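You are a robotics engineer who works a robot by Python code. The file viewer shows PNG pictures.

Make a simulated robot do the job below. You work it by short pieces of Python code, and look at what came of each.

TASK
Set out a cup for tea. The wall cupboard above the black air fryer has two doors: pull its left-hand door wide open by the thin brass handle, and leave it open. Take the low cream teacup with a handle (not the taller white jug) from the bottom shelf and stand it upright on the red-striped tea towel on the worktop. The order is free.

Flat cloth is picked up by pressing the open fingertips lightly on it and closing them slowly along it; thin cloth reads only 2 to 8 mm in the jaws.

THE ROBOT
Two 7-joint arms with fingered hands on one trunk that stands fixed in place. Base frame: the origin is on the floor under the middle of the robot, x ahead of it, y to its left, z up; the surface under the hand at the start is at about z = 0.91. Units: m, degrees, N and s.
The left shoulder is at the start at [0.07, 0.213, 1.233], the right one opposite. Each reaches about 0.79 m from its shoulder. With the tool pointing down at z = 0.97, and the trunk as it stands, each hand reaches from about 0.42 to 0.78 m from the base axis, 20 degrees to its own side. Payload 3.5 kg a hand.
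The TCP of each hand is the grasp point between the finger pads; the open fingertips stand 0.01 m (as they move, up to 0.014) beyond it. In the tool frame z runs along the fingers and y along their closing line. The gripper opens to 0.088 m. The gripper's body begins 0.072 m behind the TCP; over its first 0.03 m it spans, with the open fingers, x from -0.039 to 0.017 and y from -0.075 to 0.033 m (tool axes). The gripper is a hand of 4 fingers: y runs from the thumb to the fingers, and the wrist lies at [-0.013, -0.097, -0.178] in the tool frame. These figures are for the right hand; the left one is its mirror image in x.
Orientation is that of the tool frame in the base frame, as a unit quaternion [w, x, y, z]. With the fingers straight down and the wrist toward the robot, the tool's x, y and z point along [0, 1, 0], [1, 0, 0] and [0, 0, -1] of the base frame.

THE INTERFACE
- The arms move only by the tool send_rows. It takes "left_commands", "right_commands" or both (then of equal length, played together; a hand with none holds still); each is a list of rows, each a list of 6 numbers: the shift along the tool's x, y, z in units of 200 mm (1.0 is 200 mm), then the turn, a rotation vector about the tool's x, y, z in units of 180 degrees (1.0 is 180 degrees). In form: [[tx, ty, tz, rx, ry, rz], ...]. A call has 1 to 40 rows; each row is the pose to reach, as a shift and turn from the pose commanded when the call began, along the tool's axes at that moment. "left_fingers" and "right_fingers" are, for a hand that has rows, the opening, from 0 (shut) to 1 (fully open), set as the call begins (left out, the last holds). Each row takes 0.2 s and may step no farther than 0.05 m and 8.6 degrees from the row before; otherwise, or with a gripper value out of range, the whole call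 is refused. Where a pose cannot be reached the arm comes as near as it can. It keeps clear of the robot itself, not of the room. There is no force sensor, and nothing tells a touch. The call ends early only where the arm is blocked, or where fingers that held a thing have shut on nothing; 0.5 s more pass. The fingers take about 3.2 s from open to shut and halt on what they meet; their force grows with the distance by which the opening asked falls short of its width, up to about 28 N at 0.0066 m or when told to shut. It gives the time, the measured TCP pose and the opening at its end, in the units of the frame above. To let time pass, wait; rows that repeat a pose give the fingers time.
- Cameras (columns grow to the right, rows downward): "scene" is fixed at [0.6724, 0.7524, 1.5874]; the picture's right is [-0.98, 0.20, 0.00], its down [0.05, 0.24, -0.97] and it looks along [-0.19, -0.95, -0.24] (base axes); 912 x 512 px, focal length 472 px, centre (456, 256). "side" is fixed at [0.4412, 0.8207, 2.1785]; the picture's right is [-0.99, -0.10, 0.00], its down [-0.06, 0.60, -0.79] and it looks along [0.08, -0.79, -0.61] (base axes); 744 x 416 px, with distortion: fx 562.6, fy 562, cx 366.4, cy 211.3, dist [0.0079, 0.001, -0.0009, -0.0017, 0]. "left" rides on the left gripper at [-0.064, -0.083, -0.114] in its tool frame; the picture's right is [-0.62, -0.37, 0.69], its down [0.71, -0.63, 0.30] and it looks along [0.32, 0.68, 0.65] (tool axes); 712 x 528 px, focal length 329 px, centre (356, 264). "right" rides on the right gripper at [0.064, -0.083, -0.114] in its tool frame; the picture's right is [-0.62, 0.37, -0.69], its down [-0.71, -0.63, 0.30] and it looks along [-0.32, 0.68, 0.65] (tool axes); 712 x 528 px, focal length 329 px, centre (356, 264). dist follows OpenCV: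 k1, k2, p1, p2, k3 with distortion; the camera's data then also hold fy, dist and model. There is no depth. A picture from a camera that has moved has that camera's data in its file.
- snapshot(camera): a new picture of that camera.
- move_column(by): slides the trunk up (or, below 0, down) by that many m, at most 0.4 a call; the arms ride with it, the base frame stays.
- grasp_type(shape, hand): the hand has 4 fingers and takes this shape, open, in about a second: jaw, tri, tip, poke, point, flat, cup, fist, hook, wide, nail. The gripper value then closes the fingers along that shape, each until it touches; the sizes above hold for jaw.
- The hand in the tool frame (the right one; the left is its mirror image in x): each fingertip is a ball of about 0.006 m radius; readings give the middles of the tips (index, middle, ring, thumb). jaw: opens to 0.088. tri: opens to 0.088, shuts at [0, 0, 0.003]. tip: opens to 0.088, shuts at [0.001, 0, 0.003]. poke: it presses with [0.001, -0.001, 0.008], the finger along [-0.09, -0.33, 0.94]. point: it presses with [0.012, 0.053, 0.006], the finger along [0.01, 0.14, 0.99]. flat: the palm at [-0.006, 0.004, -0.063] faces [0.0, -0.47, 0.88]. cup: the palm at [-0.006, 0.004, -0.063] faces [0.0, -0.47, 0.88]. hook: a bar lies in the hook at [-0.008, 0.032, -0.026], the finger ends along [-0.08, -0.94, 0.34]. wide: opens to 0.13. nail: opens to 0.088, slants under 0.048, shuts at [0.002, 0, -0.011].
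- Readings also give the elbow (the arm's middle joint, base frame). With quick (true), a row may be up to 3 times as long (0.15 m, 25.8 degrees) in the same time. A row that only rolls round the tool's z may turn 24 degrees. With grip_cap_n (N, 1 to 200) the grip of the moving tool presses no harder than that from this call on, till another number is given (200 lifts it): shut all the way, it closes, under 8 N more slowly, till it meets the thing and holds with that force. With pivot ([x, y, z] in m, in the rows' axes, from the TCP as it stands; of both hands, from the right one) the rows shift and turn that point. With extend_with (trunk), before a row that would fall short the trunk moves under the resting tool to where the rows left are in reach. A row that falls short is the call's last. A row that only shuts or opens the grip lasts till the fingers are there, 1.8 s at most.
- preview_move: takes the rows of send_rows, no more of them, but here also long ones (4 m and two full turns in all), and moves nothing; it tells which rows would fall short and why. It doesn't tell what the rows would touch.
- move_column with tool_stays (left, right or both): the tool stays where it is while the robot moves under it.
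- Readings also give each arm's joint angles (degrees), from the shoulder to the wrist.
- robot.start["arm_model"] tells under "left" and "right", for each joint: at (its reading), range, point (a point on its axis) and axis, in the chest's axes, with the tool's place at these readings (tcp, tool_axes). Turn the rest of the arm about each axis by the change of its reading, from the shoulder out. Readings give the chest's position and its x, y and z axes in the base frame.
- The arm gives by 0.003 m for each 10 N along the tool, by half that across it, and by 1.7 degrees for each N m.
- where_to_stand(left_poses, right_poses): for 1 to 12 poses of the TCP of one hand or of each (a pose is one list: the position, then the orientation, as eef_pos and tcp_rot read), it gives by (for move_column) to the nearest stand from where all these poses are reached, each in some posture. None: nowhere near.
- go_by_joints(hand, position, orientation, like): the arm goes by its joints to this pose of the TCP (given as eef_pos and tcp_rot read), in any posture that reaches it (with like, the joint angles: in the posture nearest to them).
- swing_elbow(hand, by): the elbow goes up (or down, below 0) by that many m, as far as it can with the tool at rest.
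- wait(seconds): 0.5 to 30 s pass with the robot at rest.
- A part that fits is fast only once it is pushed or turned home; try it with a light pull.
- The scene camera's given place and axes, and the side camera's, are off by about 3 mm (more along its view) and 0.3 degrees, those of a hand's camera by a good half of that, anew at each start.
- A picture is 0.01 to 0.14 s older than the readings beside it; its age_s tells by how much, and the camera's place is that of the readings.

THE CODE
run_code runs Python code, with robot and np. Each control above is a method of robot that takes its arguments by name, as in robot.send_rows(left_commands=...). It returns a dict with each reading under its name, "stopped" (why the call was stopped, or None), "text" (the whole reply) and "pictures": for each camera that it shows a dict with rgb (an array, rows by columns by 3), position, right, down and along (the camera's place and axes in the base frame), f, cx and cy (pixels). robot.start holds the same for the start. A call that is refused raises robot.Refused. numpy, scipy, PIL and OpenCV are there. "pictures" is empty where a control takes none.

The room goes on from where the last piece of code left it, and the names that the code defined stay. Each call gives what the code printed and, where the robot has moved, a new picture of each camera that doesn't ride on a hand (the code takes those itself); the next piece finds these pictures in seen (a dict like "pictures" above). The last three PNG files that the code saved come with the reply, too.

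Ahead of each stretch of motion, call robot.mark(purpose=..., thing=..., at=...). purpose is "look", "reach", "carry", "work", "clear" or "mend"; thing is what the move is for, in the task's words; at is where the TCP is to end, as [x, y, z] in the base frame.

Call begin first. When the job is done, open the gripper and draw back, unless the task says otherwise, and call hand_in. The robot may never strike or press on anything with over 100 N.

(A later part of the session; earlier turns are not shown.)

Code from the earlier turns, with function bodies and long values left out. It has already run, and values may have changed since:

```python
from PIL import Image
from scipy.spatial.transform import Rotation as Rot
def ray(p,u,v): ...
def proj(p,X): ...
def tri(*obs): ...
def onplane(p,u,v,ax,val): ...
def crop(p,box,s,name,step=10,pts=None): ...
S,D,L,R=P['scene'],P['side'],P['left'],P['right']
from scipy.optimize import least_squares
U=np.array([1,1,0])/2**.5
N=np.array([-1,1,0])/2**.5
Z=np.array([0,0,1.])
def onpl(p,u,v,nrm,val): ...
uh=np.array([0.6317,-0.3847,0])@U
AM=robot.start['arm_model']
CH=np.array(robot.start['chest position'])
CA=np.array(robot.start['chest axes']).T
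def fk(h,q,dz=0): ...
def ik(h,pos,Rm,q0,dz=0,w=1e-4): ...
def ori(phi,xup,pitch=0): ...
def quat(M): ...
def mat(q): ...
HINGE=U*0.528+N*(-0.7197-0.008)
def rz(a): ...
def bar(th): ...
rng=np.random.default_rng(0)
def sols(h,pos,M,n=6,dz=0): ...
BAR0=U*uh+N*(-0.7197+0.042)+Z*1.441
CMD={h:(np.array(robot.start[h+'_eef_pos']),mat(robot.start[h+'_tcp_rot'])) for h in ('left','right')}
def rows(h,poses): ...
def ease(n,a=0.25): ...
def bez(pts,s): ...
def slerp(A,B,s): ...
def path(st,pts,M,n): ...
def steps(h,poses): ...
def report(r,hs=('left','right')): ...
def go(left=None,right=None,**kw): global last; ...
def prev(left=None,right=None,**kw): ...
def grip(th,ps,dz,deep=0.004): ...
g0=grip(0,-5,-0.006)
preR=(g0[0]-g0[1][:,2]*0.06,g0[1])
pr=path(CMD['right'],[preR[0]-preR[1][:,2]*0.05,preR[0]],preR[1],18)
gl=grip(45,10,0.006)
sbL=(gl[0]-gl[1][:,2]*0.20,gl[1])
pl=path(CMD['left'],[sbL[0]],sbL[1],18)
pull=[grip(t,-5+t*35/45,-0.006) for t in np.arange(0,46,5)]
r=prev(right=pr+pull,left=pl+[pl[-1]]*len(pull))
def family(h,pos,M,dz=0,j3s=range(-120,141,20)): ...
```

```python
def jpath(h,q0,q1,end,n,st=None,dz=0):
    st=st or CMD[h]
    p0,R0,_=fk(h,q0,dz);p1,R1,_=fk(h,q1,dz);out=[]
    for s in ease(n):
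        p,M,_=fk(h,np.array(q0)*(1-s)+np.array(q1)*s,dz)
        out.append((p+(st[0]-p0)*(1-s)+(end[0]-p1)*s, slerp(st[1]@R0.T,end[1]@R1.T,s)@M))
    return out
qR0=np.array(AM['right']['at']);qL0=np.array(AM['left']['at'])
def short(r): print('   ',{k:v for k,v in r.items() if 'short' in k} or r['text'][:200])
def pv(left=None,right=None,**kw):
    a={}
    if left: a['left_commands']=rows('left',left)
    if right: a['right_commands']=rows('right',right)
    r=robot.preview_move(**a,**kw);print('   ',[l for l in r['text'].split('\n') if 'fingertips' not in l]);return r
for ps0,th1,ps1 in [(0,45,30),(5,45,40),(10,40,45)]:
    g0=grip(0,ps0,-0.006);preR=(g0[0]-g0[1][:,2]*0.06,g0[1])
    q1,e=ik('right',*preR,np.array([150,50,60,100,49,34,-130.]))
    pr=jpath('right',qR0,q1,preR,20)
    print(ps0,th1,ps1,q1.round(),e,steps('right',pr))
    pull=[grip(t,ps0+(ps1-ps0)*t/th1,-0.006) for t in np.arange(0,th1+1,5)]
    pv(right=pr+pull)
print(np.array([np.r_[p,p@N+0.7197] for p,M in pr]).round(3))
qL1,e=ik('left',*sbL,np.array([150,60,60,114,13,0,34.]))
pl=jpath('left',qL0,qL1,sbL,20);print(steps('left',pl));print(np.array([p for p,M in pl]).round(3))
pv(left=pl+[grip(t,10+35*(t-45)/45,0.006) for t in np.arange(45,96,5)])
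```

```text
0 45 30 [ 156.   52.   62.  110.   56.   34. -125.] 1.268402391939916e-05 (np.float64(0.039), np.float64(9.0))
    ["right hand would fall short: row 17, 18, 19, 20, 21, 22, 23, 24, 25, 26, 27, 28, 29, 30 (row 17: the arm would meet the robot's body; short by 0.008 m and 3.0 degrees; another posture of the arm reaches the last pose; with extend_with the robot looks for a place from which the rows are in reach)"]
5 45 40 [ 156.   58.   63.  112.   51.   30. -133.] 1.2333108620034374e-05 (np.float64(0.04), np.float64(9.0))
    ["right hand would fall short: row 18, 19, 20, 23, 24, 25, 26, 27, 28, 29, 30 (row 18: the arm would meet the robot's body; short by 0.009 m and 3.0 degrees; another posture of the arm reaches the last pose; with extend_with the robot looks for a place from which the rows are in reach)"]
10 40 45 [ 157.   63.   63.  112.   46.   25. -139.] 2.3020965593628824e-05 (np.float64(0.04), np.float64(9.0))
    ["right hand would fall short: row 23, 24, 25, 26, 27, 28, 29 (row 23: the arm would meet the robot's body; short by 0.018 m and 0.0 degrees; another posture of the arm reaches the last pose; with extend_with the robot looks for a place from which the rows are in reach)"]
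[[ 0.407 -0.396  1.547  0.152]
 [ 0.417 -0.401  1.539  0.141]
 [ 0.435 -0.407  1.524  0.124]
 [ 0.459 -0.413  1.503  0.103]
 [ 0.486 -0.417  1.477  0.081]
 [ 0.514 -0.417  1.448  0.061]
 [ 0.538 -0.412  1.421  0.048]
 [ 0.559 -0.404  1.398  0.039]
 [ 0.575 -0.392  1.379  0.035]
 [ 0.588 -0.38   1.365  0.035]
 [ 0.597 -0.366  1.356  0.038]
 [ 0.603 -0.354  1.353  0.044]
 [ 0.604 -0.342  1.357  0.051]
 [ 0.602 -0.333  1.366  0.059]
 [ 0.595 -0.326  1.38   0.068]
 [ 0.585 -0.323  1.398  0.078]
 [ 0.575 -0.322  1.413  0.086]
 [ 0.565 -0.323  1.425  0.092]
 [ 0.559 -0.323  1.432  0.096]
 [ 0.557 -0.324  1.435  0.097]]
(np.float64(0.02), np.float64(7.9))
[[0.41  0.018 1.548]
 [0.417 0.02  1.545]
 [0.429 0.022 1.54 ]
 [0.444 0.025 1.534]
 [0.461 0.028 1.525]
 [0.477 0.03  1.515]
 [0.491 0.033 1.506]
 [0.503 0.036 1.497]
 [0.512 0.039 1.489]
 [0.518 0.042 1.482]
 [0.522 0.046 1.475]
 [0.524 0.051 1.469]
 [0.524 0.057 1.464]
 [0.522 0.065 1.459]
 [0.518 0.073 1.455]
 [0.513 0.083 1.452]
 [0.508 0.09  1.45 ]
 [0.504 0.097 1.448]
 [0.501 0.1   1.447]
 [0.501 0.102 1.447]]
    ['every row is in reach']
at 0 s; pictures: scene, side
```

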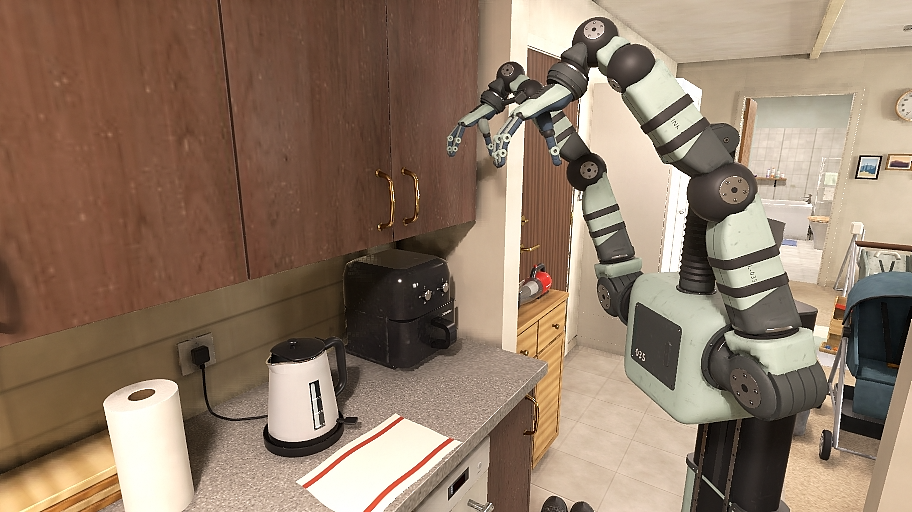

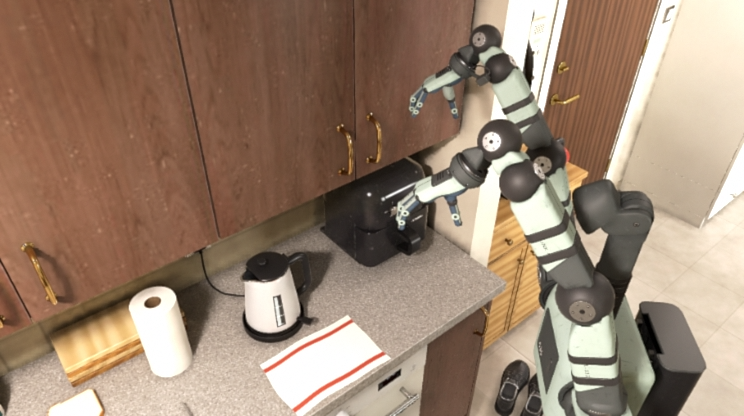

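```python
import time
WR={'right':np.array([-0.013,-0.097,-0.178]),'left':np.array([0.013,-0.097,-0.178])}
def gripp(th,ps,dz,pitch=0,deep=0.004,xup=-1):
    M=ori(-45-th+ps,xup,pitch);return bar(th)+M[:,2]*deep+Z*dz,M
def wpath(h,st,end,n,bulge=np.zeros(3)):
    w0=st[0]+st[1]@WR[h];w1=end[0]+end[1]@WR[h];out=[]
    for s in ease(n):
        M=slerp(st[1],end[1],s);w=w0*(1-s)+w1*s+4*s*(1-s)*np.array(bulge)
        out.append((w-M@WR[h],M))
    return out
t0=time.time()
for pitch in (0,15,30):
  for ps0,th1,ps1 in [(0,40,30),(10,40,45),(20,40,45)]:
    g0=gripp(0,ps0,-0.006,pitch);preR=(g0[0]-g0[1][:,2]*0.05,g0[1])
    pr=wpath('right',CMD['right'],preR,20,[0,-0.03,-0.02])
    print(pitch,ps0,th1,ps1,steps('right',pr),min(p@N+0.7197 for p,M in pr).round(3))
    pull=[gripp(t,ps0+(ps1-ps0)*t/th1,-0.006,pitch) for t in np.arange(0,th1+1,5)]
    pv(right=pr+pull)
print(time.time()-t0)
```

```text
0 0 40 30 (np.float64(0.02), np.float64(6.6)) 0.059
    ["right hand would fall short: row 2, 3, 4, 5, 6, 7, 8, 9, 10, 11, 12, 13, 14, 15, 16, 17, 18, 19, 20, 21, 22, 23, 24, 25, 26, 27, 28, 29 (row 2: the arm would meet the robot's body; short by 0.006 m and 1.0 degrees; another posture of the arm reaches the last pose; with extend_with the robot looks for a place from which the rows are in reach)"]
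0 10 40 45 (np.float64(0.02), np.float64(6.8)) 0.055
    ["right hand would fall short: row 2, 3, 4, 5, 6, 7, 8, 9, 10, 11, 12, 13, 14, 15, 16, 17, 18, 19, 20, 21, 22, 23, 24, 25, 26, 27, 28, 29 (row 2: the arm would meet the robot's body; short by 0.006 m and 2.0 degrees; another posture of the arm reaches the last pose; with extend_with the robot looks for a place from which the rows are in reach)"]
0 20 40 45 (np.float64(0.021), np.float64(7.1)) 0.049
    ["right hand would fall short: row 2, 3, 4, 5, 6, 7, 8, 9, 10, 11, 12, 13, 14, 15, 16, 17, 18, 19, 20, 21, 22, 23, 24, 25, 26, 27, 28, 29 (row 2: the arm would meet the robot's body; short by 0.006 m and 2.0 degrees; another posture of the arm reaches the last pose; with extend_with the robot looks for a place from which the rows are in reach)"]
15 0 40 30 (np.float64(0.018), np.float64(5.7)) 0.07
    ["right hand would fall short: row 2, 3, 4, 5, 6, 7, 8, 9, 10, 11, 12, 13, 14, 15, 16, 17, 18, 19, 20, 21, 22, 23, 24, 25, 26, 27, 28, 29 (row 2: the arm would meet the robot's body; short by 0.004 m and 1.0 degrees; another posture of the arm reaches the last pose; with extend_with the robot looks for a place from which the rows are in reach)"]
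15 10 40 45 (np.float64(0.018), np.float64(6.0)) 0.066
    ["right hand would fall short: row 2, 3, 4, 5, 6, 7, 8, 9, 10, 11, 12, 13, 14, 15, 16, 17, 18, 19, 20, 21, 22, 23, 24, 25, 26, 27, 28, 29 (row 2: the arm would meet the robot's body; short by 0.004 m and 1.0 degrees; another posture of the arm reaches the last pose; with extend_with the robot looks for a place from which the rows are in reach)"]
15 20 40 45 (np.float64(0.018), np.float64(6.4)) 0.061
    ["right hand would fall short: row 2, 3, 4, 5, 6, 7, 8, 9, 10, 11, 12, 13, 14, 15, 16, 17, 18, 19, 20, 21, 22, 23, 24, 25, 26, 27, 28, 29 (row 2: the arm would meet the robot's body; short by 0.004 m and 1.0 degrees; another posture of the arm reaches the last pose; with extend_with the robot looks for a place from which the rows are in reach)"]
30 0 40 30 (np.float64(0.017), np.float64(4.9)) 0.074
    ["right hand would fall short: row 3, 4, 5, 6, 7, 8, 9, 10, 11, 12, 13, 14, 15, 16, 17, 18, 19, 20, 21, 22, 23, 24, 25, 26, 27, 28, 29 (row 3: the arm would meet the robot's body; short by 0.012 m and 3.0 degrees; another posture of the arm reaches the last pose; with extend_with the robot looks for a place from which the rows are in reach)"]
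30 10 40 45 (np.float64(0.016), np.float64(5.3)) 0.071
    ["right hand would fall short: row 3, 4, 5, 6, 7, 8, 9, 10, 11, 12, 13, 14, 15, 16, 17, 18, 19, 20, 21, 22, 23, 24, 25, 26, 27, 28, 29 (row 3: the arm would meet the robot's body; short by 0.012 m and 3.0 degrees; another posture of the arm reaches the last pose; with extend_with the robot looks for a place from which the rows are in reach)"]
30 20 40 45 (np.float64(0.016), np.float64(5.8)) 0.067
    ["right hand would fall short: row 3, 4, 5, 6, 7, 8, 9, 10, 11, 12, 13, 14, 15, 16, 17, 18, 19, 20, 21, 22, 23, 24, 25, 26, 27, 28, 29 (row 3: the arm would meet the robot's body; short by 0.012 m and 3.0 degrees; another posture of the arm reaches the last pose; with extend_with the robot looks for a place from which the rows are in reach)"]
13.148369789123535
at 0 s; pictures: scene, side
```

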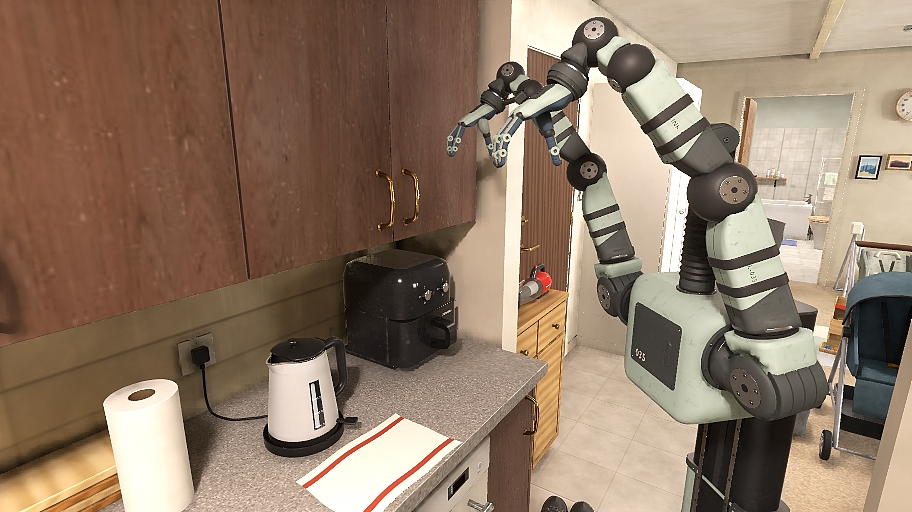

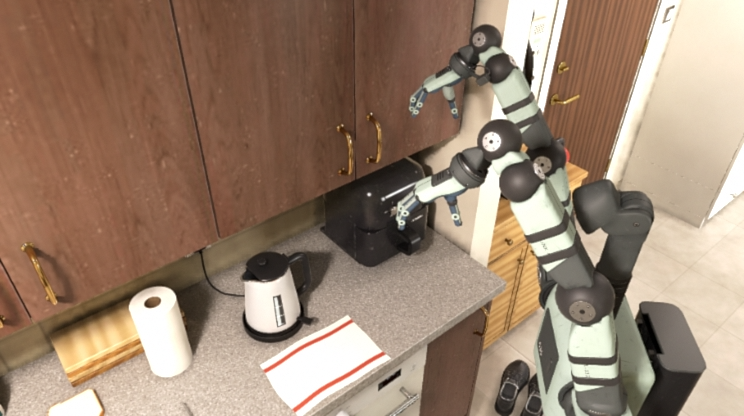

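```python
def track(h,q,poses,dz=0,show=True):
    rg=np.array(AM[h]['range']);out=[]
    for p,M in poses:
        q,e=ik(h,p,M,np.array(q,float),dz,w=3e-4);out.append(q)
        if show: print('   ',p.round(3),q.round().astype(int).tolist(),'e',round(e,4),'m',round(float(np.min(np.minimum(q-rg[:,0],rg[:,1]-q)))),fk(h,q,dz)[2][3].round(2))
    return out
for pitch,ps0,th1,ps1 in [(0,10,40,45),(10,10,40,40),(0,20,40,45)]:
    print(pitch,ps0,th1,ps1)
    track('right',[145,60,75,100,45,30,-140],[gripp(t,ps0+(ps1-ps0)*t/th1,-0.006,pitch) for t in np.arange(0,th1+1,8)])
g0=gripp(0,10,-0.006,5);preR=(g0[0]-g0[1][:,2]*0.05,g0[1])
rg=np.array(AM['right']['range'])
from scipy.optimize import minimize
def cost(q1):
    ps=[fk('right',qR0*(1-s)+q1*s) for s in np.linspace(0,1,7)]
    X=np.array([p[0] for p in ps]+[preR[0]]);Ms=[p[1] for p in ps]+[preR[1]]
    Ln=np.linalg.norm(np.diff(X,axis=0),axis=1).sum()
    La=sum(Rot.from_matrix(a.T@b).magnitude() for a,b in zip(Ms,Ms[1:]))
    return Ln+0.15*La+100*np.sum(np.minimum(0,X[:-1]@N+0.7197-0.135)**2)+1e-3*(q1[2]-72)**2+1e-3*max(0,q1[0]-160)**2+0.03*Rot.from_matrix(Ms[-2].T@Ms[-1]).magnitude()
s=minimize(lambda x:cost(x*57.3),np.array([155,60,70,110,45,10,-130.])/57.3,method='BFGS',options={'maxiter':60});q1=s.x*57.3
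print(q1.round())
for t in np.linspace(0,1,9):
    p,M,pts=fk('right',qR0*(1-t)+q1*t);print(p.round(3),round(p@N+0.7197,3),M[:,2].round(2),pts[3].round(2),pts[5].round(2),round(pts[5]@N+0.7197,3))
print(preR,np.degrees(Rot.from_matrix(M.T@preR[1]).magnitude()))
```

```text
0 10 40 45
    [ 0.606 -0.358  1.435] [143, 63, 73, 100, 39, 22, -152] e 0.0002 m 20 [ 0.17 -0.46  1.35]
    [ 0.579 -0.316  1.435] [146, 61, 74, 108, 48, 28, -142] e 0.0002 m 24 [ 0.17 -0.46  1.37]
    [ 0.558 -0.271  1.435] [148, 54, 75, 113, 57, 32, -128] e 0.0003 m 22 [ 0.18 -0.44  1.39]
    [ 0.543 -0.224  1.435] [150, 45, 76, 115, 66, 34, -114] e 0.0003 m 18 [ 0.19 -0.4   1.43]
    [ 0.535 -0.174  1.435] [151, 33, 76, 114, 74, 34, -101] e 0.0003 m 10 [ 0.2  -0.35  1.46]
    [ 0.535 -0.125  1.435] [151, 22, 77, 109, 79, 33, -92] e 0.0002 m 5 [ 0.21 -0.3   1.48]
10 10 40 40
    [ 0.606 -0.358  1.434] [144, 59, 75, 92, 50, 13, -144] e 0.0002 m 26 [ 0.18 -0.45  1.37]
    [ 0.579 -0.316  1.434] [147, 56, 76, 101, 57, 19, -133] e 0.0002 m 23 [ 0.18 -0.44  1.39]
    [ 0.558 -0.271  1.434] [150, 49, 77, 106, 65, 23, -120] e 0.0002 m 19 [ 0.18 -0.42  1.41]
    [ 0.543 -0.224  1.434] [151, 40, 77, 108, 73, 24, -107] e 0.0002 m 11 [ 0.19 -0.38  1.44]
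    [ 0.535 -0.175  1.434] [152, 29, 78, 106, 79, 24, -96] e 0.0002 m 5 [ 0.2  -0.33  1.47]
    [ 0.534 -0.125  1.434] [152, 18, 78, 99, 83, 23, -89] e 0.0001 m 1 [ 0.21 -0.28  1.49]
0 20 40 45
    [ 0.606 -0.357  1.435] [141, 67, 73, 97, 34, 8, -159] e 0.0003 m 13 [ 0.16 -0.47  1.34]
    [ 0.579 -0.316  1.435] [145, 66, 75, 107, 41, 19, -149] e 0.0002 m 23 [ 0.16 -0.47  1.35]
    [ 0.558 -0.271  1.435] [147, 59, 76, 114, 50, 27, -136] e 0.0002 m 23 [ 0.17 -0.45  1.38]
    [ 0.543 -0.223  1.435] [150, 49, 76, 117, 61, 32, -120] e 0.0003 m 20 [ 0.18 -0.42  1.42]
    [ 0.536 -0.174  1.435] [151, 36, 76, 115, 71, 34, -103] e 0.0003 m 13 [ 0.2  -0.36  1.45]
    [ 0.535 -0.125  1.435] [152, 22, 76, 109, 78, 33, -92] e 0.0002 m 6 [ 0.21 -0.3   1.48]
[ 160.   26.   71.   31.   88.  -37. -141.]
[ 0.398 -0.393  1.55 ] 0.16 [ 0.  0. -1.] [ 0.15 -0.29  1.51] [ 0.3  -0.41  1.73] 0.22
[ 0.436 -0.377  1.555] 0.145 [ 0.15 -0.03 -0.99] [ 0.15 -0.29  1.51] [ 0.32 -0.4   1.72] 0.211
[ 0.466 -0.361  1.56 ] 0.135 [ 0.28 -0.04 -0.96] [ 0.16 -0.29  1.5 ] [ 0.33 -0.4   1.71] 0.206
[ 0.488 -0.347  1.564] 0.13 [ 0.4  -0.05 -0.92] [ 0.16 -0.3   1.5 ] [ 0.34 -0.39  1.7 ] 0.204
[ 0.502 -0.334  1.565] 0.128 [ 0.49 -0.07 -0.87] [ 0.17 -0.3   1.5 ] [ 0.35 -0.38  1.69] 0.204
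[ 0.51  -0.324  1.564] 0.13 [ 0.55 -0.09 -0.83] [ 0.17 -0.3   1.5 ] [ 0.35 -0.37  1.68] 0.208
[ 0.51  -0.315  1.559] 0.136 [ 0.59 -0.12 -0.8 ] [ 0.17 -0.31  1.49] [ 0.35 -0.37  1.67] 0.214
[ 0.504 -0.307  1.551] 0.146 [ 0.62 -0.16 -0.77] [ 0.17 -0.31  1.49] [ 0.34 -0.36  1.66] 0.222
[ 0.492 -0.302  1.541] 0.159 [ 0.64 -0.19 -0.75] [ 0.17 -0.32  1.49] [ 0.34 -0.35  1.66] 0.232
(array([ 0.56516866, -0.32942215,  1.43900916]), array([[-7.13938048e-02,  5.73576436e-01,  8.16034923e-01],
       [ 4.99904803e-02,  8.19152044e-01, -5.71393805e-01],
       [-9.96194698e-01,  1.15437465e-19, -8.71557427e-02]])) 47.564698818598586
at 0 s; pictures: none, as the robot has not moved
```

```python
g0=gripp(0,10,-0.006,0);preR=(g0[0]-g0[1][:,2]*0.05,g0[1])
bd=np.array([[130,160],[0,70],[65,85],[60,125],[0,62],[-60,40],[-150,-80]])/57.3
s=minimize(lambda x:cost(x*57.3),np.array([155,50,70,80,55,-10,-135.])/57.3,method='L-BFGS-B',bounds=bd,options={'maxiter':80});q1=s.x*57.3
print(q1.round())
for t in np.linspace(0,1,9):
    p,M,pts=fk('right',qR0*(1-t)+q1*t);print(p.round(3),round(p@N+0.7197,3),M[:,2].round(2),pts[3].round(2),pts[5].round(2),round(pts[5]@N+0.7197,3),'finger n',round((p+M@[0,0.06,0])@N+0.7197,3))
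midR=(p,M)
print(np.degrees(Rot.from_matrix(M.T@preR[1]).magnitude()))
pr=path(midR,[preR[0]-preR[1][:,2]*0.04,preR[0]],preR[1],10)
_=track('right',q1,pr)
```

```text
[ 159.   44.   69.   60.   62.  -46. -111.]
[ 0.398 -0.393  1.55 ] 0.16 [ 0.  0. -1.] [ 0.15 -0.29  1.51] [ 0.3  -0.41  1.73] 0.22 finger n 0.118
[ 0.438 -0.383  1.529] 0.139 [ 0.07  0.03 -1.  ] [ 0.15 -0.3   1.5 ] [ 0.33 -0.42  1.7 ] 0.188 finger n 0.105
[ 0.47  -0.368  1.512] 0.127 [ 0.14  0.07 -0.99] [ 0.16 -0.32  1.5 ] [ 0.36 -0.42  1.67] 0.166 finger n 0.101
[ 0.495 -0.349  1.498] 0.123 [ 0.21  0.1  -0.97] [ 0.16 -0.33  1.49] [ 0.38 -0.42  1.65] 0.153 finger n 0.105
[ 0.513 -0.328  1.49 ] 0.125 [ 0.28  0.12 -0.95] [ 0.17 -0.34  1.48] [ 0.39 -0.41  1.63] 0.148 finger n 0.115
[ 0.522 -0.308  1.487] 0.133 [ 0.36  0.14 -0.92] [ 0.17 -0.36  1.47] [ 0.4  -0.4   1.62] 0.151 finger n 0.13
[ 0.524 -0.291  1.49 ] 0.143 [ 0.44  0.15 -0.88] [ 0.17 -0.37  1.46] [ 0.4  -0.39  1.61] 0.16 finger n 0.148
[ 0.519 -0.279  1.498] 0.155 [ 0.53  0.14 -0.83] [ 0.17 -0.38  1.45] [ 0.39 -0.39  1.61] 0.173 finger n 0.167
[ 0.508 -0.274  1.511] 0.167 [ 0.63  0.13 -0.77] [ 0.16 -0.4   1.44] [ 0.37 -0.38  1.61] 0.189 finger n 0.185
66.94781944570639
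    [ 0.509 -0.276  1.507] [159, 45, 70, 62, 62, -43, -112] e 0.0001 m 11 [ 0.16 -0.4   1.44]
    [ 0.513 -0.281  1.495] [160, 48, 70, 69, 60, -37, -112] e 0.0002 m 10 [ 0.15 -0.42  1.43]
    [ 0.52  -0.289  1.479] [160, 52, 69, 79, 58, -28, -114] e 0.0002 m 10 [ 0.15 -0.43  1.42]
    [ 0.527 -0.296  1.465] [161, 55, 68, 87, 56, -19, -117] e 0.0002 m 9 [ 0.14 -0.44  1.41]
    [ 0.534 -0.304  1.454] [161, 58, 67, 94, 55, -10, -120] e 0.0001 m 9 [ 0.14 -0.45  1.4 ]
    [ 0.542 -0.311  1.445] [161, 60, 65, 100, 53, -1, -124] e 0.0001 m 9 [ 0.14 -0.45  1.39]
    [ 0.55  -0.318  1.439] [160, 61, 63, 105, 50, 8, -129] e 0.0001 m 10 [ 0.14 -0.46  1.38]
    [ 0.558 -0.324  1.436] [159, 62, 62, 108, 47, 17, -135] e 0.0001 m 11 [ 0.14 -0.46  1.38]
    [ 0.563 -0.328  1.435] [158, 62, 60, 110, 44, 22, -139] e 0.0001 m 12 [ 0.14 -0.46  1.38]
    [ 0.565 -0.329  1.435] [158, 62, 60, 110, 43, 24, -140] e 0.0 m 12 [ 0.14 -0.46  1.37]
at 0 s; pictures: none, as the robot has not moved
```

```python
a=jpath('right',qR0,q1,midR,12)
pull=[gripp(t,10+35*t/40,-0.006,0) for t in np.arange(0,41,5)]
pv(right=a+pr+pull)
for i,dq in enumerate([[0,0,0,0,0,0,-20],[0,0,0,15,0,0,0],[5,0,0,15,0,0,0],[0,0,20,0,0,0,0]]):
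    qq=qR0+dq;p,M,_=fk('right',qq);p=p+CMD['right'][0]-fk('right',qR0)[0]
    print(dq);pv(right=jpath('right',qR0,qq,(p,M),5))
```

```text
['every row is in reach']
[0, 0, 0, 0, 0, 0, -20]
    ["right hand would fall short: row 2, 3, 4, 5 (row 2: the arm would meet the robot's body; short by 0.002 m and 3.0 degrees; another posture of the arm reaches the last pose; with extend_with the robot looks for a place from which the rows are in reach)"]
[0, 0, 0, 15, 0, 0, 0]
    ['every row is in reach']
[5, 0, 0, 15, 0, 0, 0]
    ["right hand would fall short: row 2, 3, 4, 5 (row 2: the arm would meet the robot's body; short by 0.006 m and 1.0 degrees; another posture of the arm reaches the last pose; with extend_with the robot looks for a place from which the rows are in reach)"]
[0, 0, 20, 0, 0, 0, 0]
    ['every row is in reach']
at 0 s; pictures: scene, side
```

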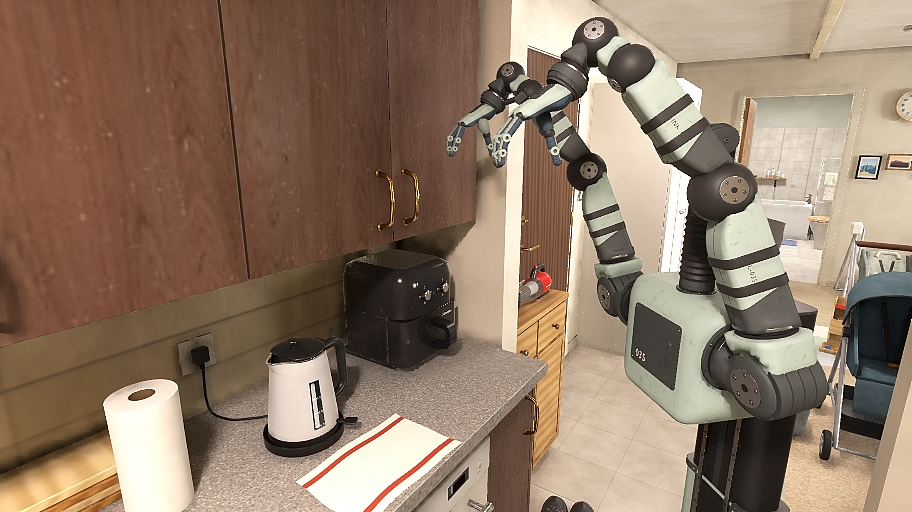

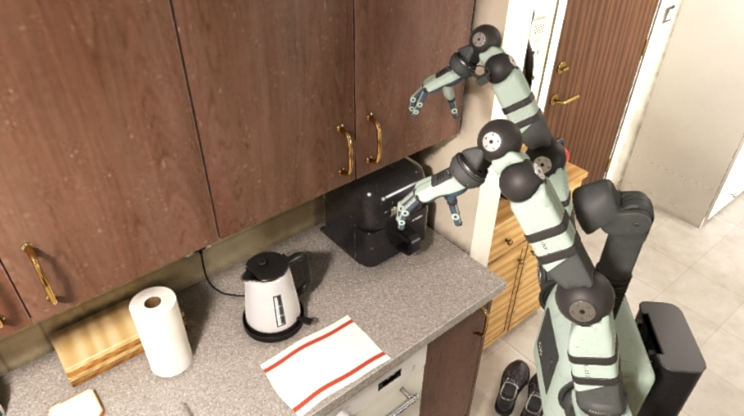

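```python
def jbez(h,qs,end,n,st=None,dz=0):
    st=st or CMD[h]
    p0,R0,_=fk(h,qs[0],dz);p1,R1,_=fk(h,qs[-1],dz);out=[]
    for s in ease(n):
        p,M,_=fk(h,bez(qs,s),dz)
        out.append((p+(st[0]-p0)*(1-s)+(end[0]-p1)*s, slerp(st[1]@R0.T,end[1]@R1.T,s)@M))
    return out
qp,e=ik('right',*preR,np.array([150,62,72,110,45,24,-142.]))
pr=jbez('right',[qR0,np.array([162,36,55,48,52,-66,-92.]),np.array([160,46,70,66,60,-44,-112.]),qp],preR,24)
print(np.array([np.r_[p,(p+M@[0,0.05,0])@N+0.7197] for p,M in pr]).round(3),steps('right',pr))
gl=grip(40,10,0.006);sbL=(gl[0]-gl[1][:,2]*0.19,gl[1])
qL1,e=ik('left',*sbL,np.array([145,55,70,114,13,0,34.]))
pl=jpath('left',qL0,qL1,sbL,24)
r=pv(right=pr+pull,left=pl+[pl[-1]]*len(pull))
r=pv(left=pl+[grip(t,10+35*(t-40)/50,0.006) for t in np.arange(40,96,5)])
```

```text
[[ 0.406 -0.394  1.548  0.119]
 [ 0.416 -0.39   1.544  0.117]
 [ 0.431 -0.383  1.537  0.114]
 [ 0.449 -0.373  1.529  0.113]
 [ 0.468 -0.359  1.52   0.114]
 [ 0.487 -0.342  1.512  0.119]
 [ 0.501 -0.325  1.505  0.126]
 [ 0.512 -0.311  1.5    0.134]
 [ 0.52  -0.299  1.495  0.141]
 [ 0.526 -0.29   1.491  0.146]
 [ 0.532 -0.285  1.486  0.15 ]
 [ 0.537 -0.282  1.481  0.151]
 [ 0.543 -0.282  1.476  0.149]
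 [ 0.549 -0.284  1.47   0.145]
 [ 0.555 -0.289  1.464  0.139]
 [ 0.562 -0.295  1.458  0.13 ]
 [ 0.568 -0.302  1.453  0.121]
 [ 0.572 -0.31   1.448  0.112]
 [ 0.574 -0.317  1.443  0.104]
 [ 0.573 -0.322  1.44   0.099]
 [ 0.571 -0.326  1.438  0.097]
 [ 0.568 -0.328  1.436  0.096]
 [ 0.566 -0.329  1.435  0.096]
 [ 0.565 -0.329  1.435  0.096]] (np.float64(0.026), np.float64(8.6))
    ['every row is in reach']
    ['every row is in reach']
at 0 s; pictures: scene, side
```

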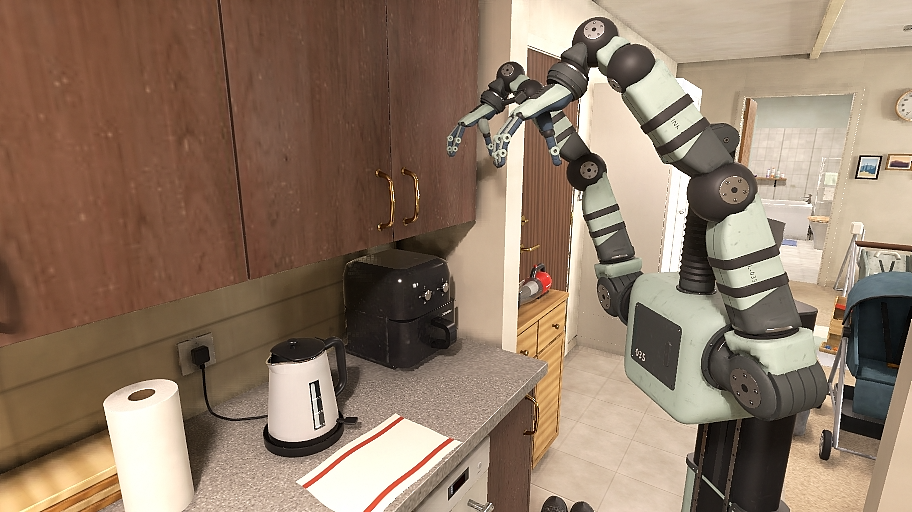

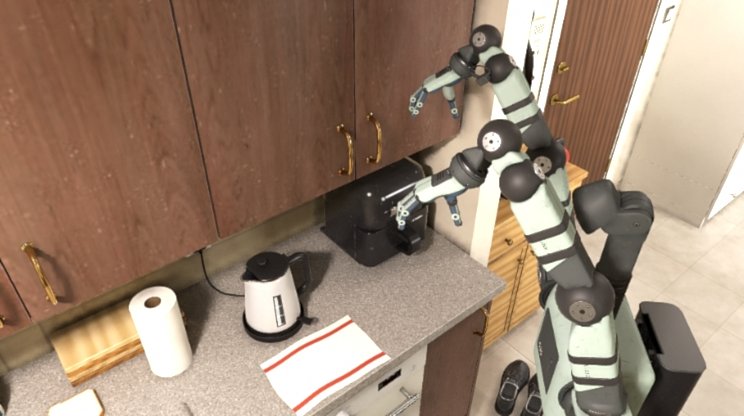

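```python
pr=jbez('right',[qR0,np.array([162,36,55,48,52,-66,-92.]),np.array([160,46,70,66,60,-44,-112.]),qp],preR,25)
pl=jpath('left',qL0,qL1,sbL,25)
print(steps('right',pr),steps('left',pl))
def mark(purpose,thing,at): robot.mark(purpose=purpose,thing=thing,at=[round(float(x),4) for x in at])
HN="thin brass handle of the left-hand door"
mark('reach',HN,preR[0])
r=go(right=pr,left=pl,right_fingers=0.5,left_fingers=0.5)
def snap(c,name=None):
    p=robot.snapshot(camera=c)['pictures'][c]
    Image.fromarray(p['rgb']).save(name or c+'.png');return p
R1=snap('right');L1=snap('left')
```

```text
(np.float64(0.025), np.float64(8.3)) (np.float64(0.017), np.float64(6.8))
stopped None clock 6.2 chest [0.0021, -0.0012, 1.2333]
left [0.4804, 0.0569, 1.4473] err [-0.003  -0.0006  0.0003] [ 0.1  0.2 -0.1] w 0.044 q [169.3, 46.9, 41.5, 121.7, 6.9, 10.8, 49.7] elbow [0.1297, 0.4142, 1.4403]
right [0.5615, -0.3272, 1.4355] err [-0.0035  0.0021  0.0005] [-0.4  0.2  0.2] w 0.0441 q [160.0, 62.4, 58.6, 111.5, 43.8, 23.2, -139.4] elbow [0.1385, -0.4633, 1.3765]
at 6 s; pictures: scene, side, right.png, left.png
```

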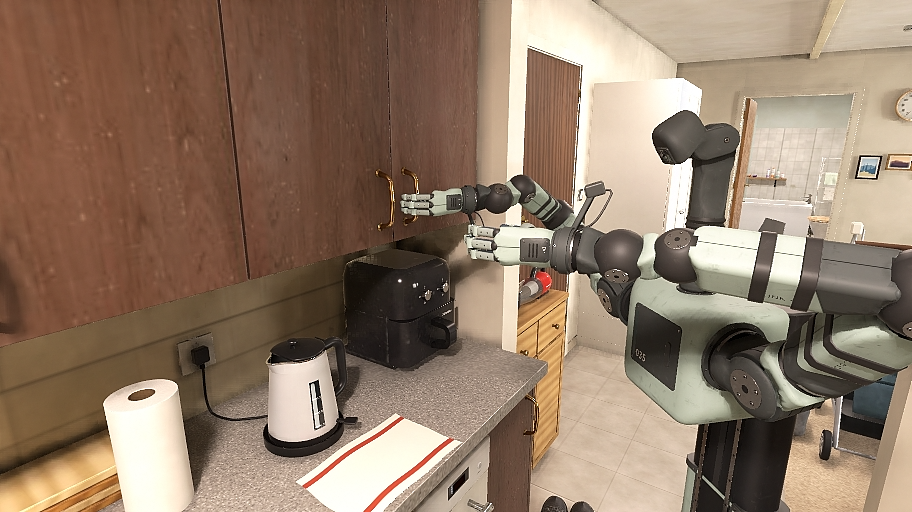

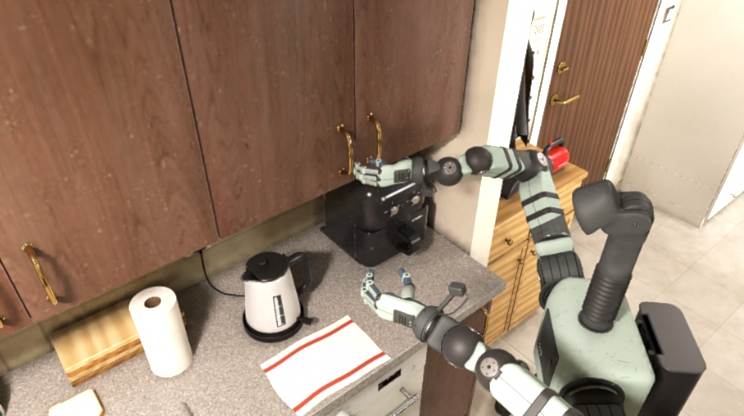

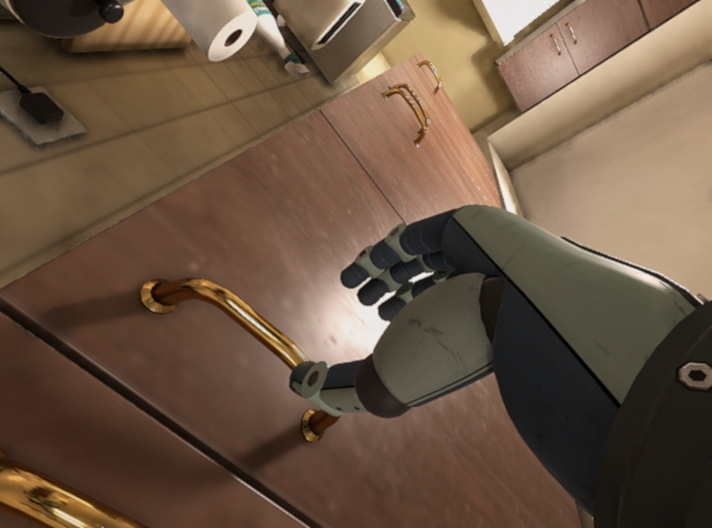

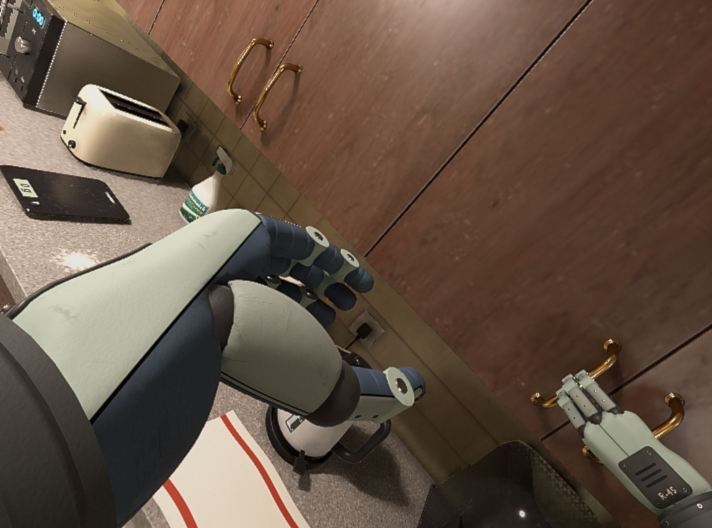

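```python
def sync(h,r=None):
    r=r or last;CMD[h]=(np.array(r[h+'_eef_pos']),mat(r[h+'_tcp_rot']))
sync('left');sync('right')
print('bot foot',tri((S,379.5,226.3),(D,341,171.3),(R,316.5,208.7),(R1,158,296),(L1,538,399.5)))
print('top foot',tri((S,377.5,172.3),(D,339.8,127.3),(R,395.5,157),(R1,312,426),(L1,611,346)))
print(tri((R,316.5,208.7),(R1,158,296),(L1,538,399.5)),tri((R,395.5,157),(R1,312,426),(L1,611,346)))
print(last['right_fingertips'])
crop(R1,(120,240,400,460),4,'a.png',step=20,pts=[BAR0+Z*d for d in (-.03,-.02,-.01,0,.01,.02)]+[[0.6316,-0.3841,1.3772],[0.6317,-0.3853,1.5058]])
```

```text
bot foot (array([ 0.6301, -0.3859,  1.3755]), [0.0046, 0.0018, 0.0026, 0.0003, 0.0063])
top foot (array([ 0.63  , -0.3861,  1.5048]), [0.0041, 0.001, 0.0015, 0.0023, 0.0062])
(array([ 0.6257, -0.3838,  1.3752]), [0.0031, 0.001, 0.0032]) (array([ 0.6262, -0.3846,  1.5035]), [0.0031, 0.0012, 0.0039])
[[0.0048, 0.0283, 0.0036], [-0.0086, 0.0279, 0.0027], [-0.0238, 0.0289, -0.0004], [0.0003, -0.0296, 0.0021]]
at 6 s; pictures: a.png
```

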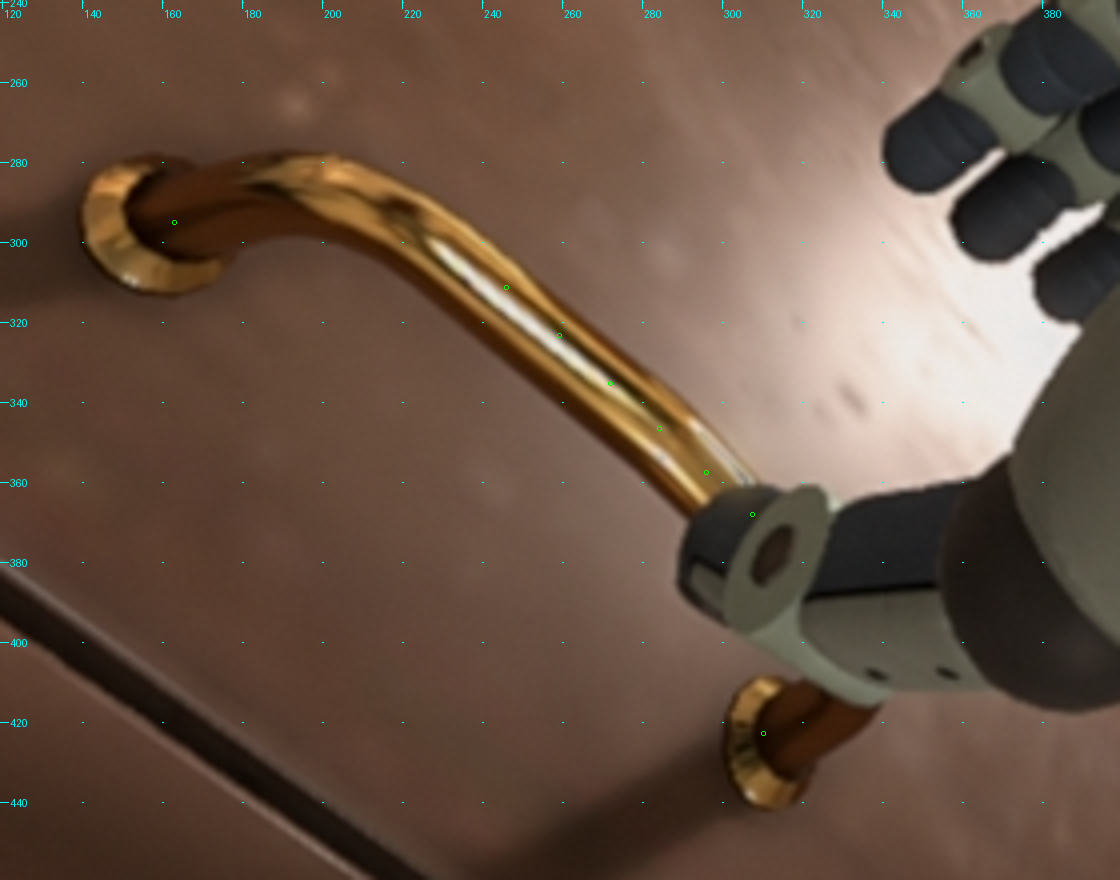

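```python
BAR0=BAR0-U*0.0015-Z*0.001; HINGE=HINGE-U*0.0015
g0=gripp(0,10,-0.006,0,deep=0.006)
mark('reach',HN,g0[0])
r=go(right=path(CMD['right'],[g0[0]],g0[1],6),right_fingers=0.4)
r=go(right=[CMD['right']],right_fingers=0.0)
print(r['right_fingertips'])
R2=snap('right');L2=snap('left')
```

```text
stopped None clock 7.8 chest [0.0024, -0.0015, 1.2329]
left [0.4806, 0.0566, 1.4472] err [ 0.0002 -0.0003 -0.0001] [0. 0. 0.] w 0.044 q [169.4, 46.9, 41.5, 121.7, 7.0, 10.8, 49.8] elbow [0.1297, 0.4142, 1.4403]
right [0.6063, -0.3611, 1.4339] err [-0.0003 -0.0009 -0.0001] [ 0.3 -0.2 -0.4] w 0.0336 q [151.5, 62.0, 60.4, 100.5, 35.6, 20.2, -148.6] elbow [0.1611, -0.4618, 1.3661]
stopped None clock 9.9 chest [0.0038, -0.0028, 1.2326]
left [0.4817, 0.0554, 1.4477] err [ 0.0013 -0.0015  0.0004] [0. 0. 0.] w 0.044 q [169.4, 46.8, 41.6, 121.7, 7.0, 10.8, 49.9] elbow [0.1297, 0.4142, 1.4403]
right [0.6091, -0.3646, 1.4327] err [ 0.0025 -0.0044 -0.0013] [ 0.4 -0.  -0.5] w 0.0002 q [151.5, 62.1, 60.4, 100.3, 35.5, 20.1, -148.7] elbow [0.1611, -0.4618, 1.3661]
[[0.005, 0.0039, 0.0024], [-0.0091, -0.0021, 0.0013], [-0.0223, 0.0018, -0.0004], [-0.0012, 0.0005, 0.0001]]
at 10 s; pictures: scene, side, right.png, left.png
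```

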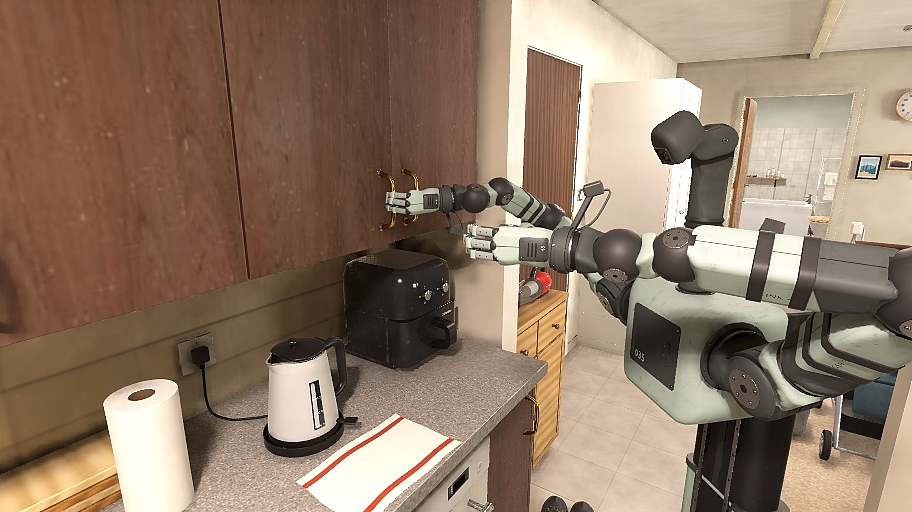

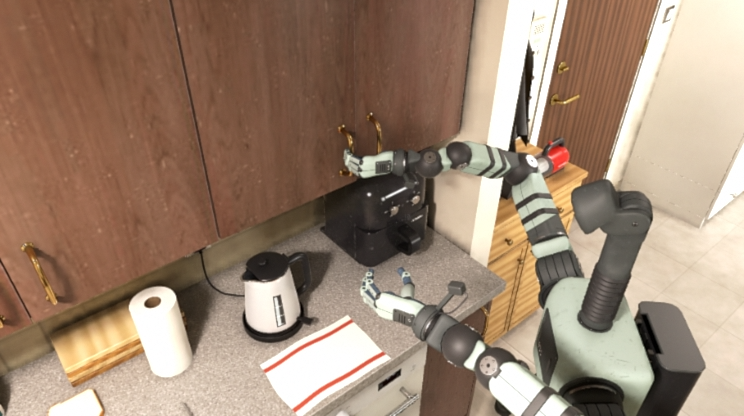

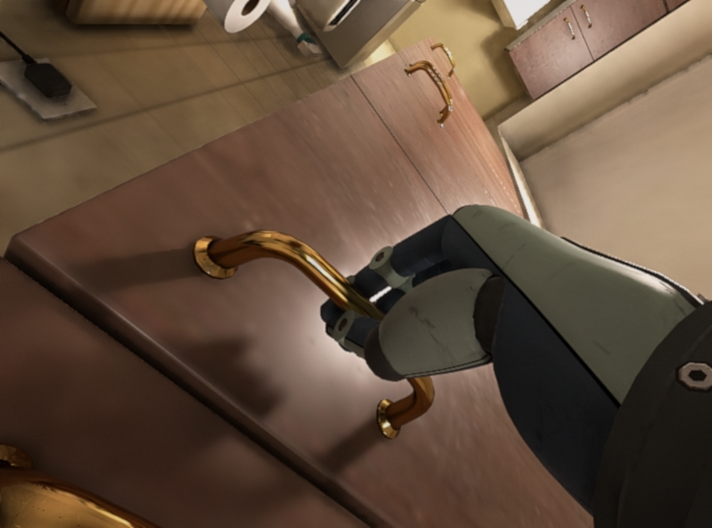

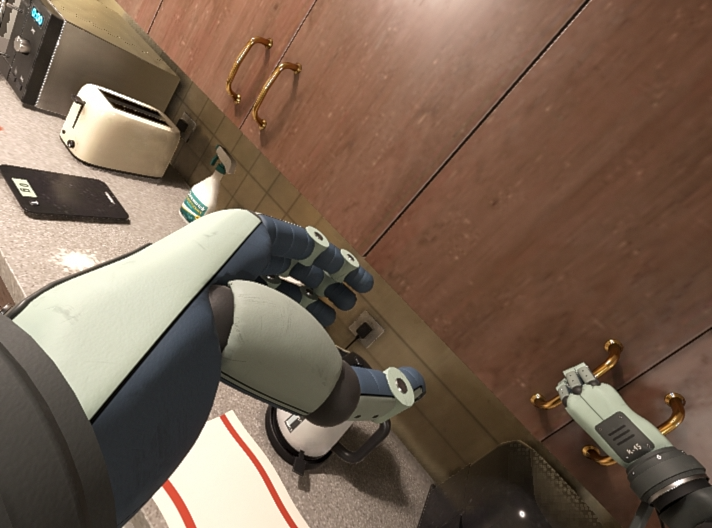

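```python
pull=[gripp(1.4+38.6*s,10+35*s,-0.006,0,deep=0.014) for s in ease(22)]
print(steps('right',pull));r=pv(right=pull)
if 'every row' in r['text']:
    mark('work','left-hand door of the wall cupboard',pull[-1][0])
    r=go(right=pull)
    print(r['right_fingertips'])
    R3=snap('right');L3=snap('left')
```

```text
(np.float64(0.015), np.float64(1.4))
    ['every row is in reach']
stopped None clock 14.8 chest [0.0024, 0.0003, 1.2329]
left [0.4827, 0.0586, 1.4481] err [0.0023 0.0017 0.0008] [-0.2 -0.4 -0. ] w 0.044 q [169.3, 46.9, 41.5, 121.9, 6.8, 11.3, 49.5] elbow [0.1297, 0.4142, 1.4403]
right [0.5434, -0.1322, 1.4341] err [0.0022 0.0001 0.0001] [ 0.3 -0.1 -0.2] w 0.0002 q [156.2, 21.6, 68.8, 109.8, 72.1, 31.2, -91.3] elbow [0.1971, -0.2969, 1.4893]
[[0.0057, 0.0011, 0.0031], [-0.0092, -0.0019, 0.0022], [-0.0228, -0.0009, -0.0021], [-0.001, 0.004, -0.0004]]
at 15 s; pictures: scene, side, right.png, left.png
```

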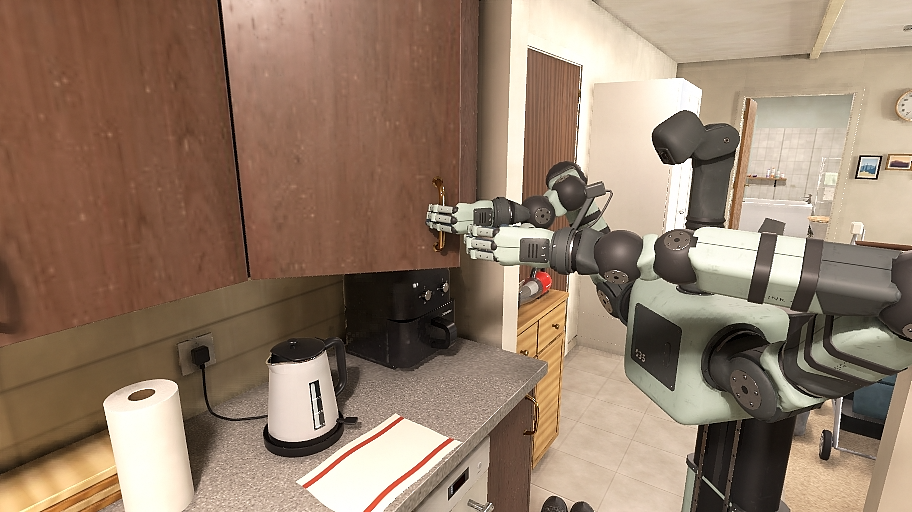

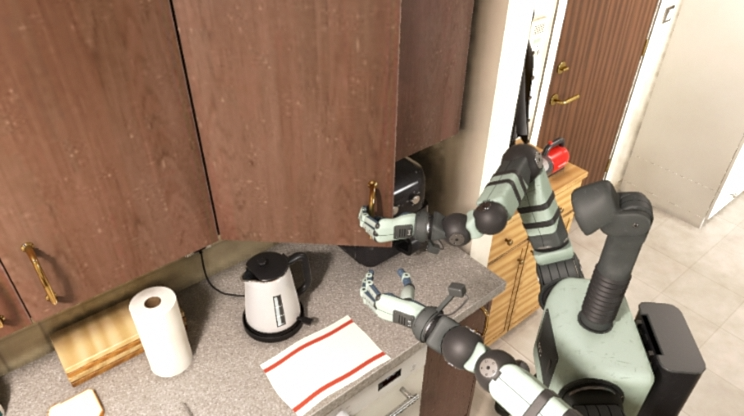

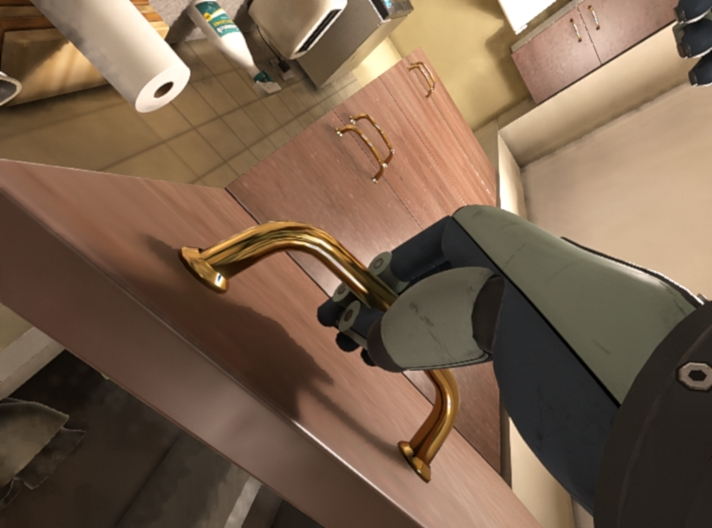

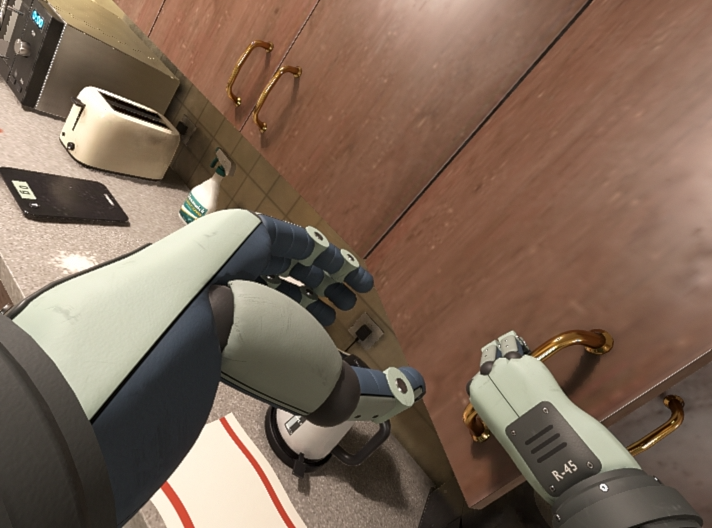

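```python
S3,D3=seen['scene'],seen['side']
print('bot foot',tri((R3,204,270),(L3,481,432)),'pred',(HINGE+rz(-40)@(np.array([0.6301,-0.3859,1.3755])-HINGE)).round(4))
print('top foot',tri((R3,414,461),(L3,598,342)),tri((R3,414,461),(L3,598,342),(S3,437,181),(D3,373.5,184)))
print('corner',tri((S3,460,266),(D3,392,248),(L3,470,510)),'pred',(HINGE+rz(-40)@(np.array([0.6005,-0.4167,1.3326])-HINGE)).round(4))
crop(L3,(440,300,660,528),4,'a.png',step=20,pts=[bar(40)+Z*d for d in (-.03,-.02,-.01,0,.01,.02,.03)])
crop(R3,(160,200,480,500),3,'b.png',step=20,pts=[bar(40)+Z*d for d in (-.03,-.02,-.01,0,.01,.02,.03)])
for name,g in [('sb',(np.array([0.44,-0.30,1.46]),ori(10,1,25))),('cup',(np.array([0.77,-0.36,1.39]),ori(10,1,25))),('cup-15',(np.array([0.77,-0.36,1.39]),ori(-15,1,25))),('towel',(np.array([0.64,-0.14,0.95]),ori(15,1,25)))]:
    print(name);family('right',*g,j3s=range(-20,121,20))
```

```text
bot foot (array([ 0.5184, -0.1466,  1.3757]), [0.0, 0.0]) pred [ 0.5336 -0.1639  1.3755]
top foot (array([ 0.5214, -0.1476,  1.5018]), [0.0005, 0.0005]) (array([ 0.526 , -0.1508,  1.5047]), [0.0028, 0.0041, 0.0034, 0.0011])
corner (array([ 0.4807, -0.1571,  1.3287]), [0.0037, 0.0027, 0.0036]) pred [ 0.4911 -0.1684  1.3326]
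sb
   [179, 39, 60, 112, 95, 1, 63] margin -11 elbow [ 0.09 -0.38  1.48]
   [165, 43, 80, 109, 109, 8, 63] margin -25 elbow [ 0.14 -0.39  1.46]
cup
   [132, 0, -20, 41, 11, -26, 89] margin 23 elbow [ 0.31 -0.22  1.41]
   [131, 5, 0, 37, 28, -22, 69] margin 28 elbow [ 0.31 -0.24  1.4 ]
   [127, 8, 20, 27, 41, -16, 49] margin 25 elbow [ 0.32 -0.25  1.39]
   [117, 16, 100, 15, 48, 34, -13] margin 13 elbow [ 0.33 -0.27  1.37]
   [111, 22, 120, 27, 42, 50, -26] margin 25 elbow [ 0.33 -0.3   1.35]
cup-15
towel
   [98, -43, -20, 86, 41, 16, 148] margin -20 elbow [ 0.29 -0.02  1.24]
   [101, -30, 0, 84, 53, 25, 135] margin -7 elbow [ 0.33 -0.07  1.25]
   [100, -15, 20, 81, 64, 38, 121] margin 8 elbow [ 0.35 -0.13  1.25]
   [94, -1, 40, 79, 71, 53, 105] margin 13 elbow [ 0.37 -0.19  1.23]
   [86, 10, 60, 79, 71, 68, 87] margin 13 elbow [ 0.36 -0.24  1.2 ]
   [59, 24, 80, 83, -57, 80, -49] margin 27 elbow [ 0.31 -0.31  1.08]
   [45, 18, 100, 79, -72, 67, -78] margin 12 elbow [ 0.28 -0.28  1.03]
   [35, 11, 120, 79, -71, 53, -94] margin 13 elbow [ 0.25 -0.24  1.  ]
at 15 s; pictures: a.png, b.png
```

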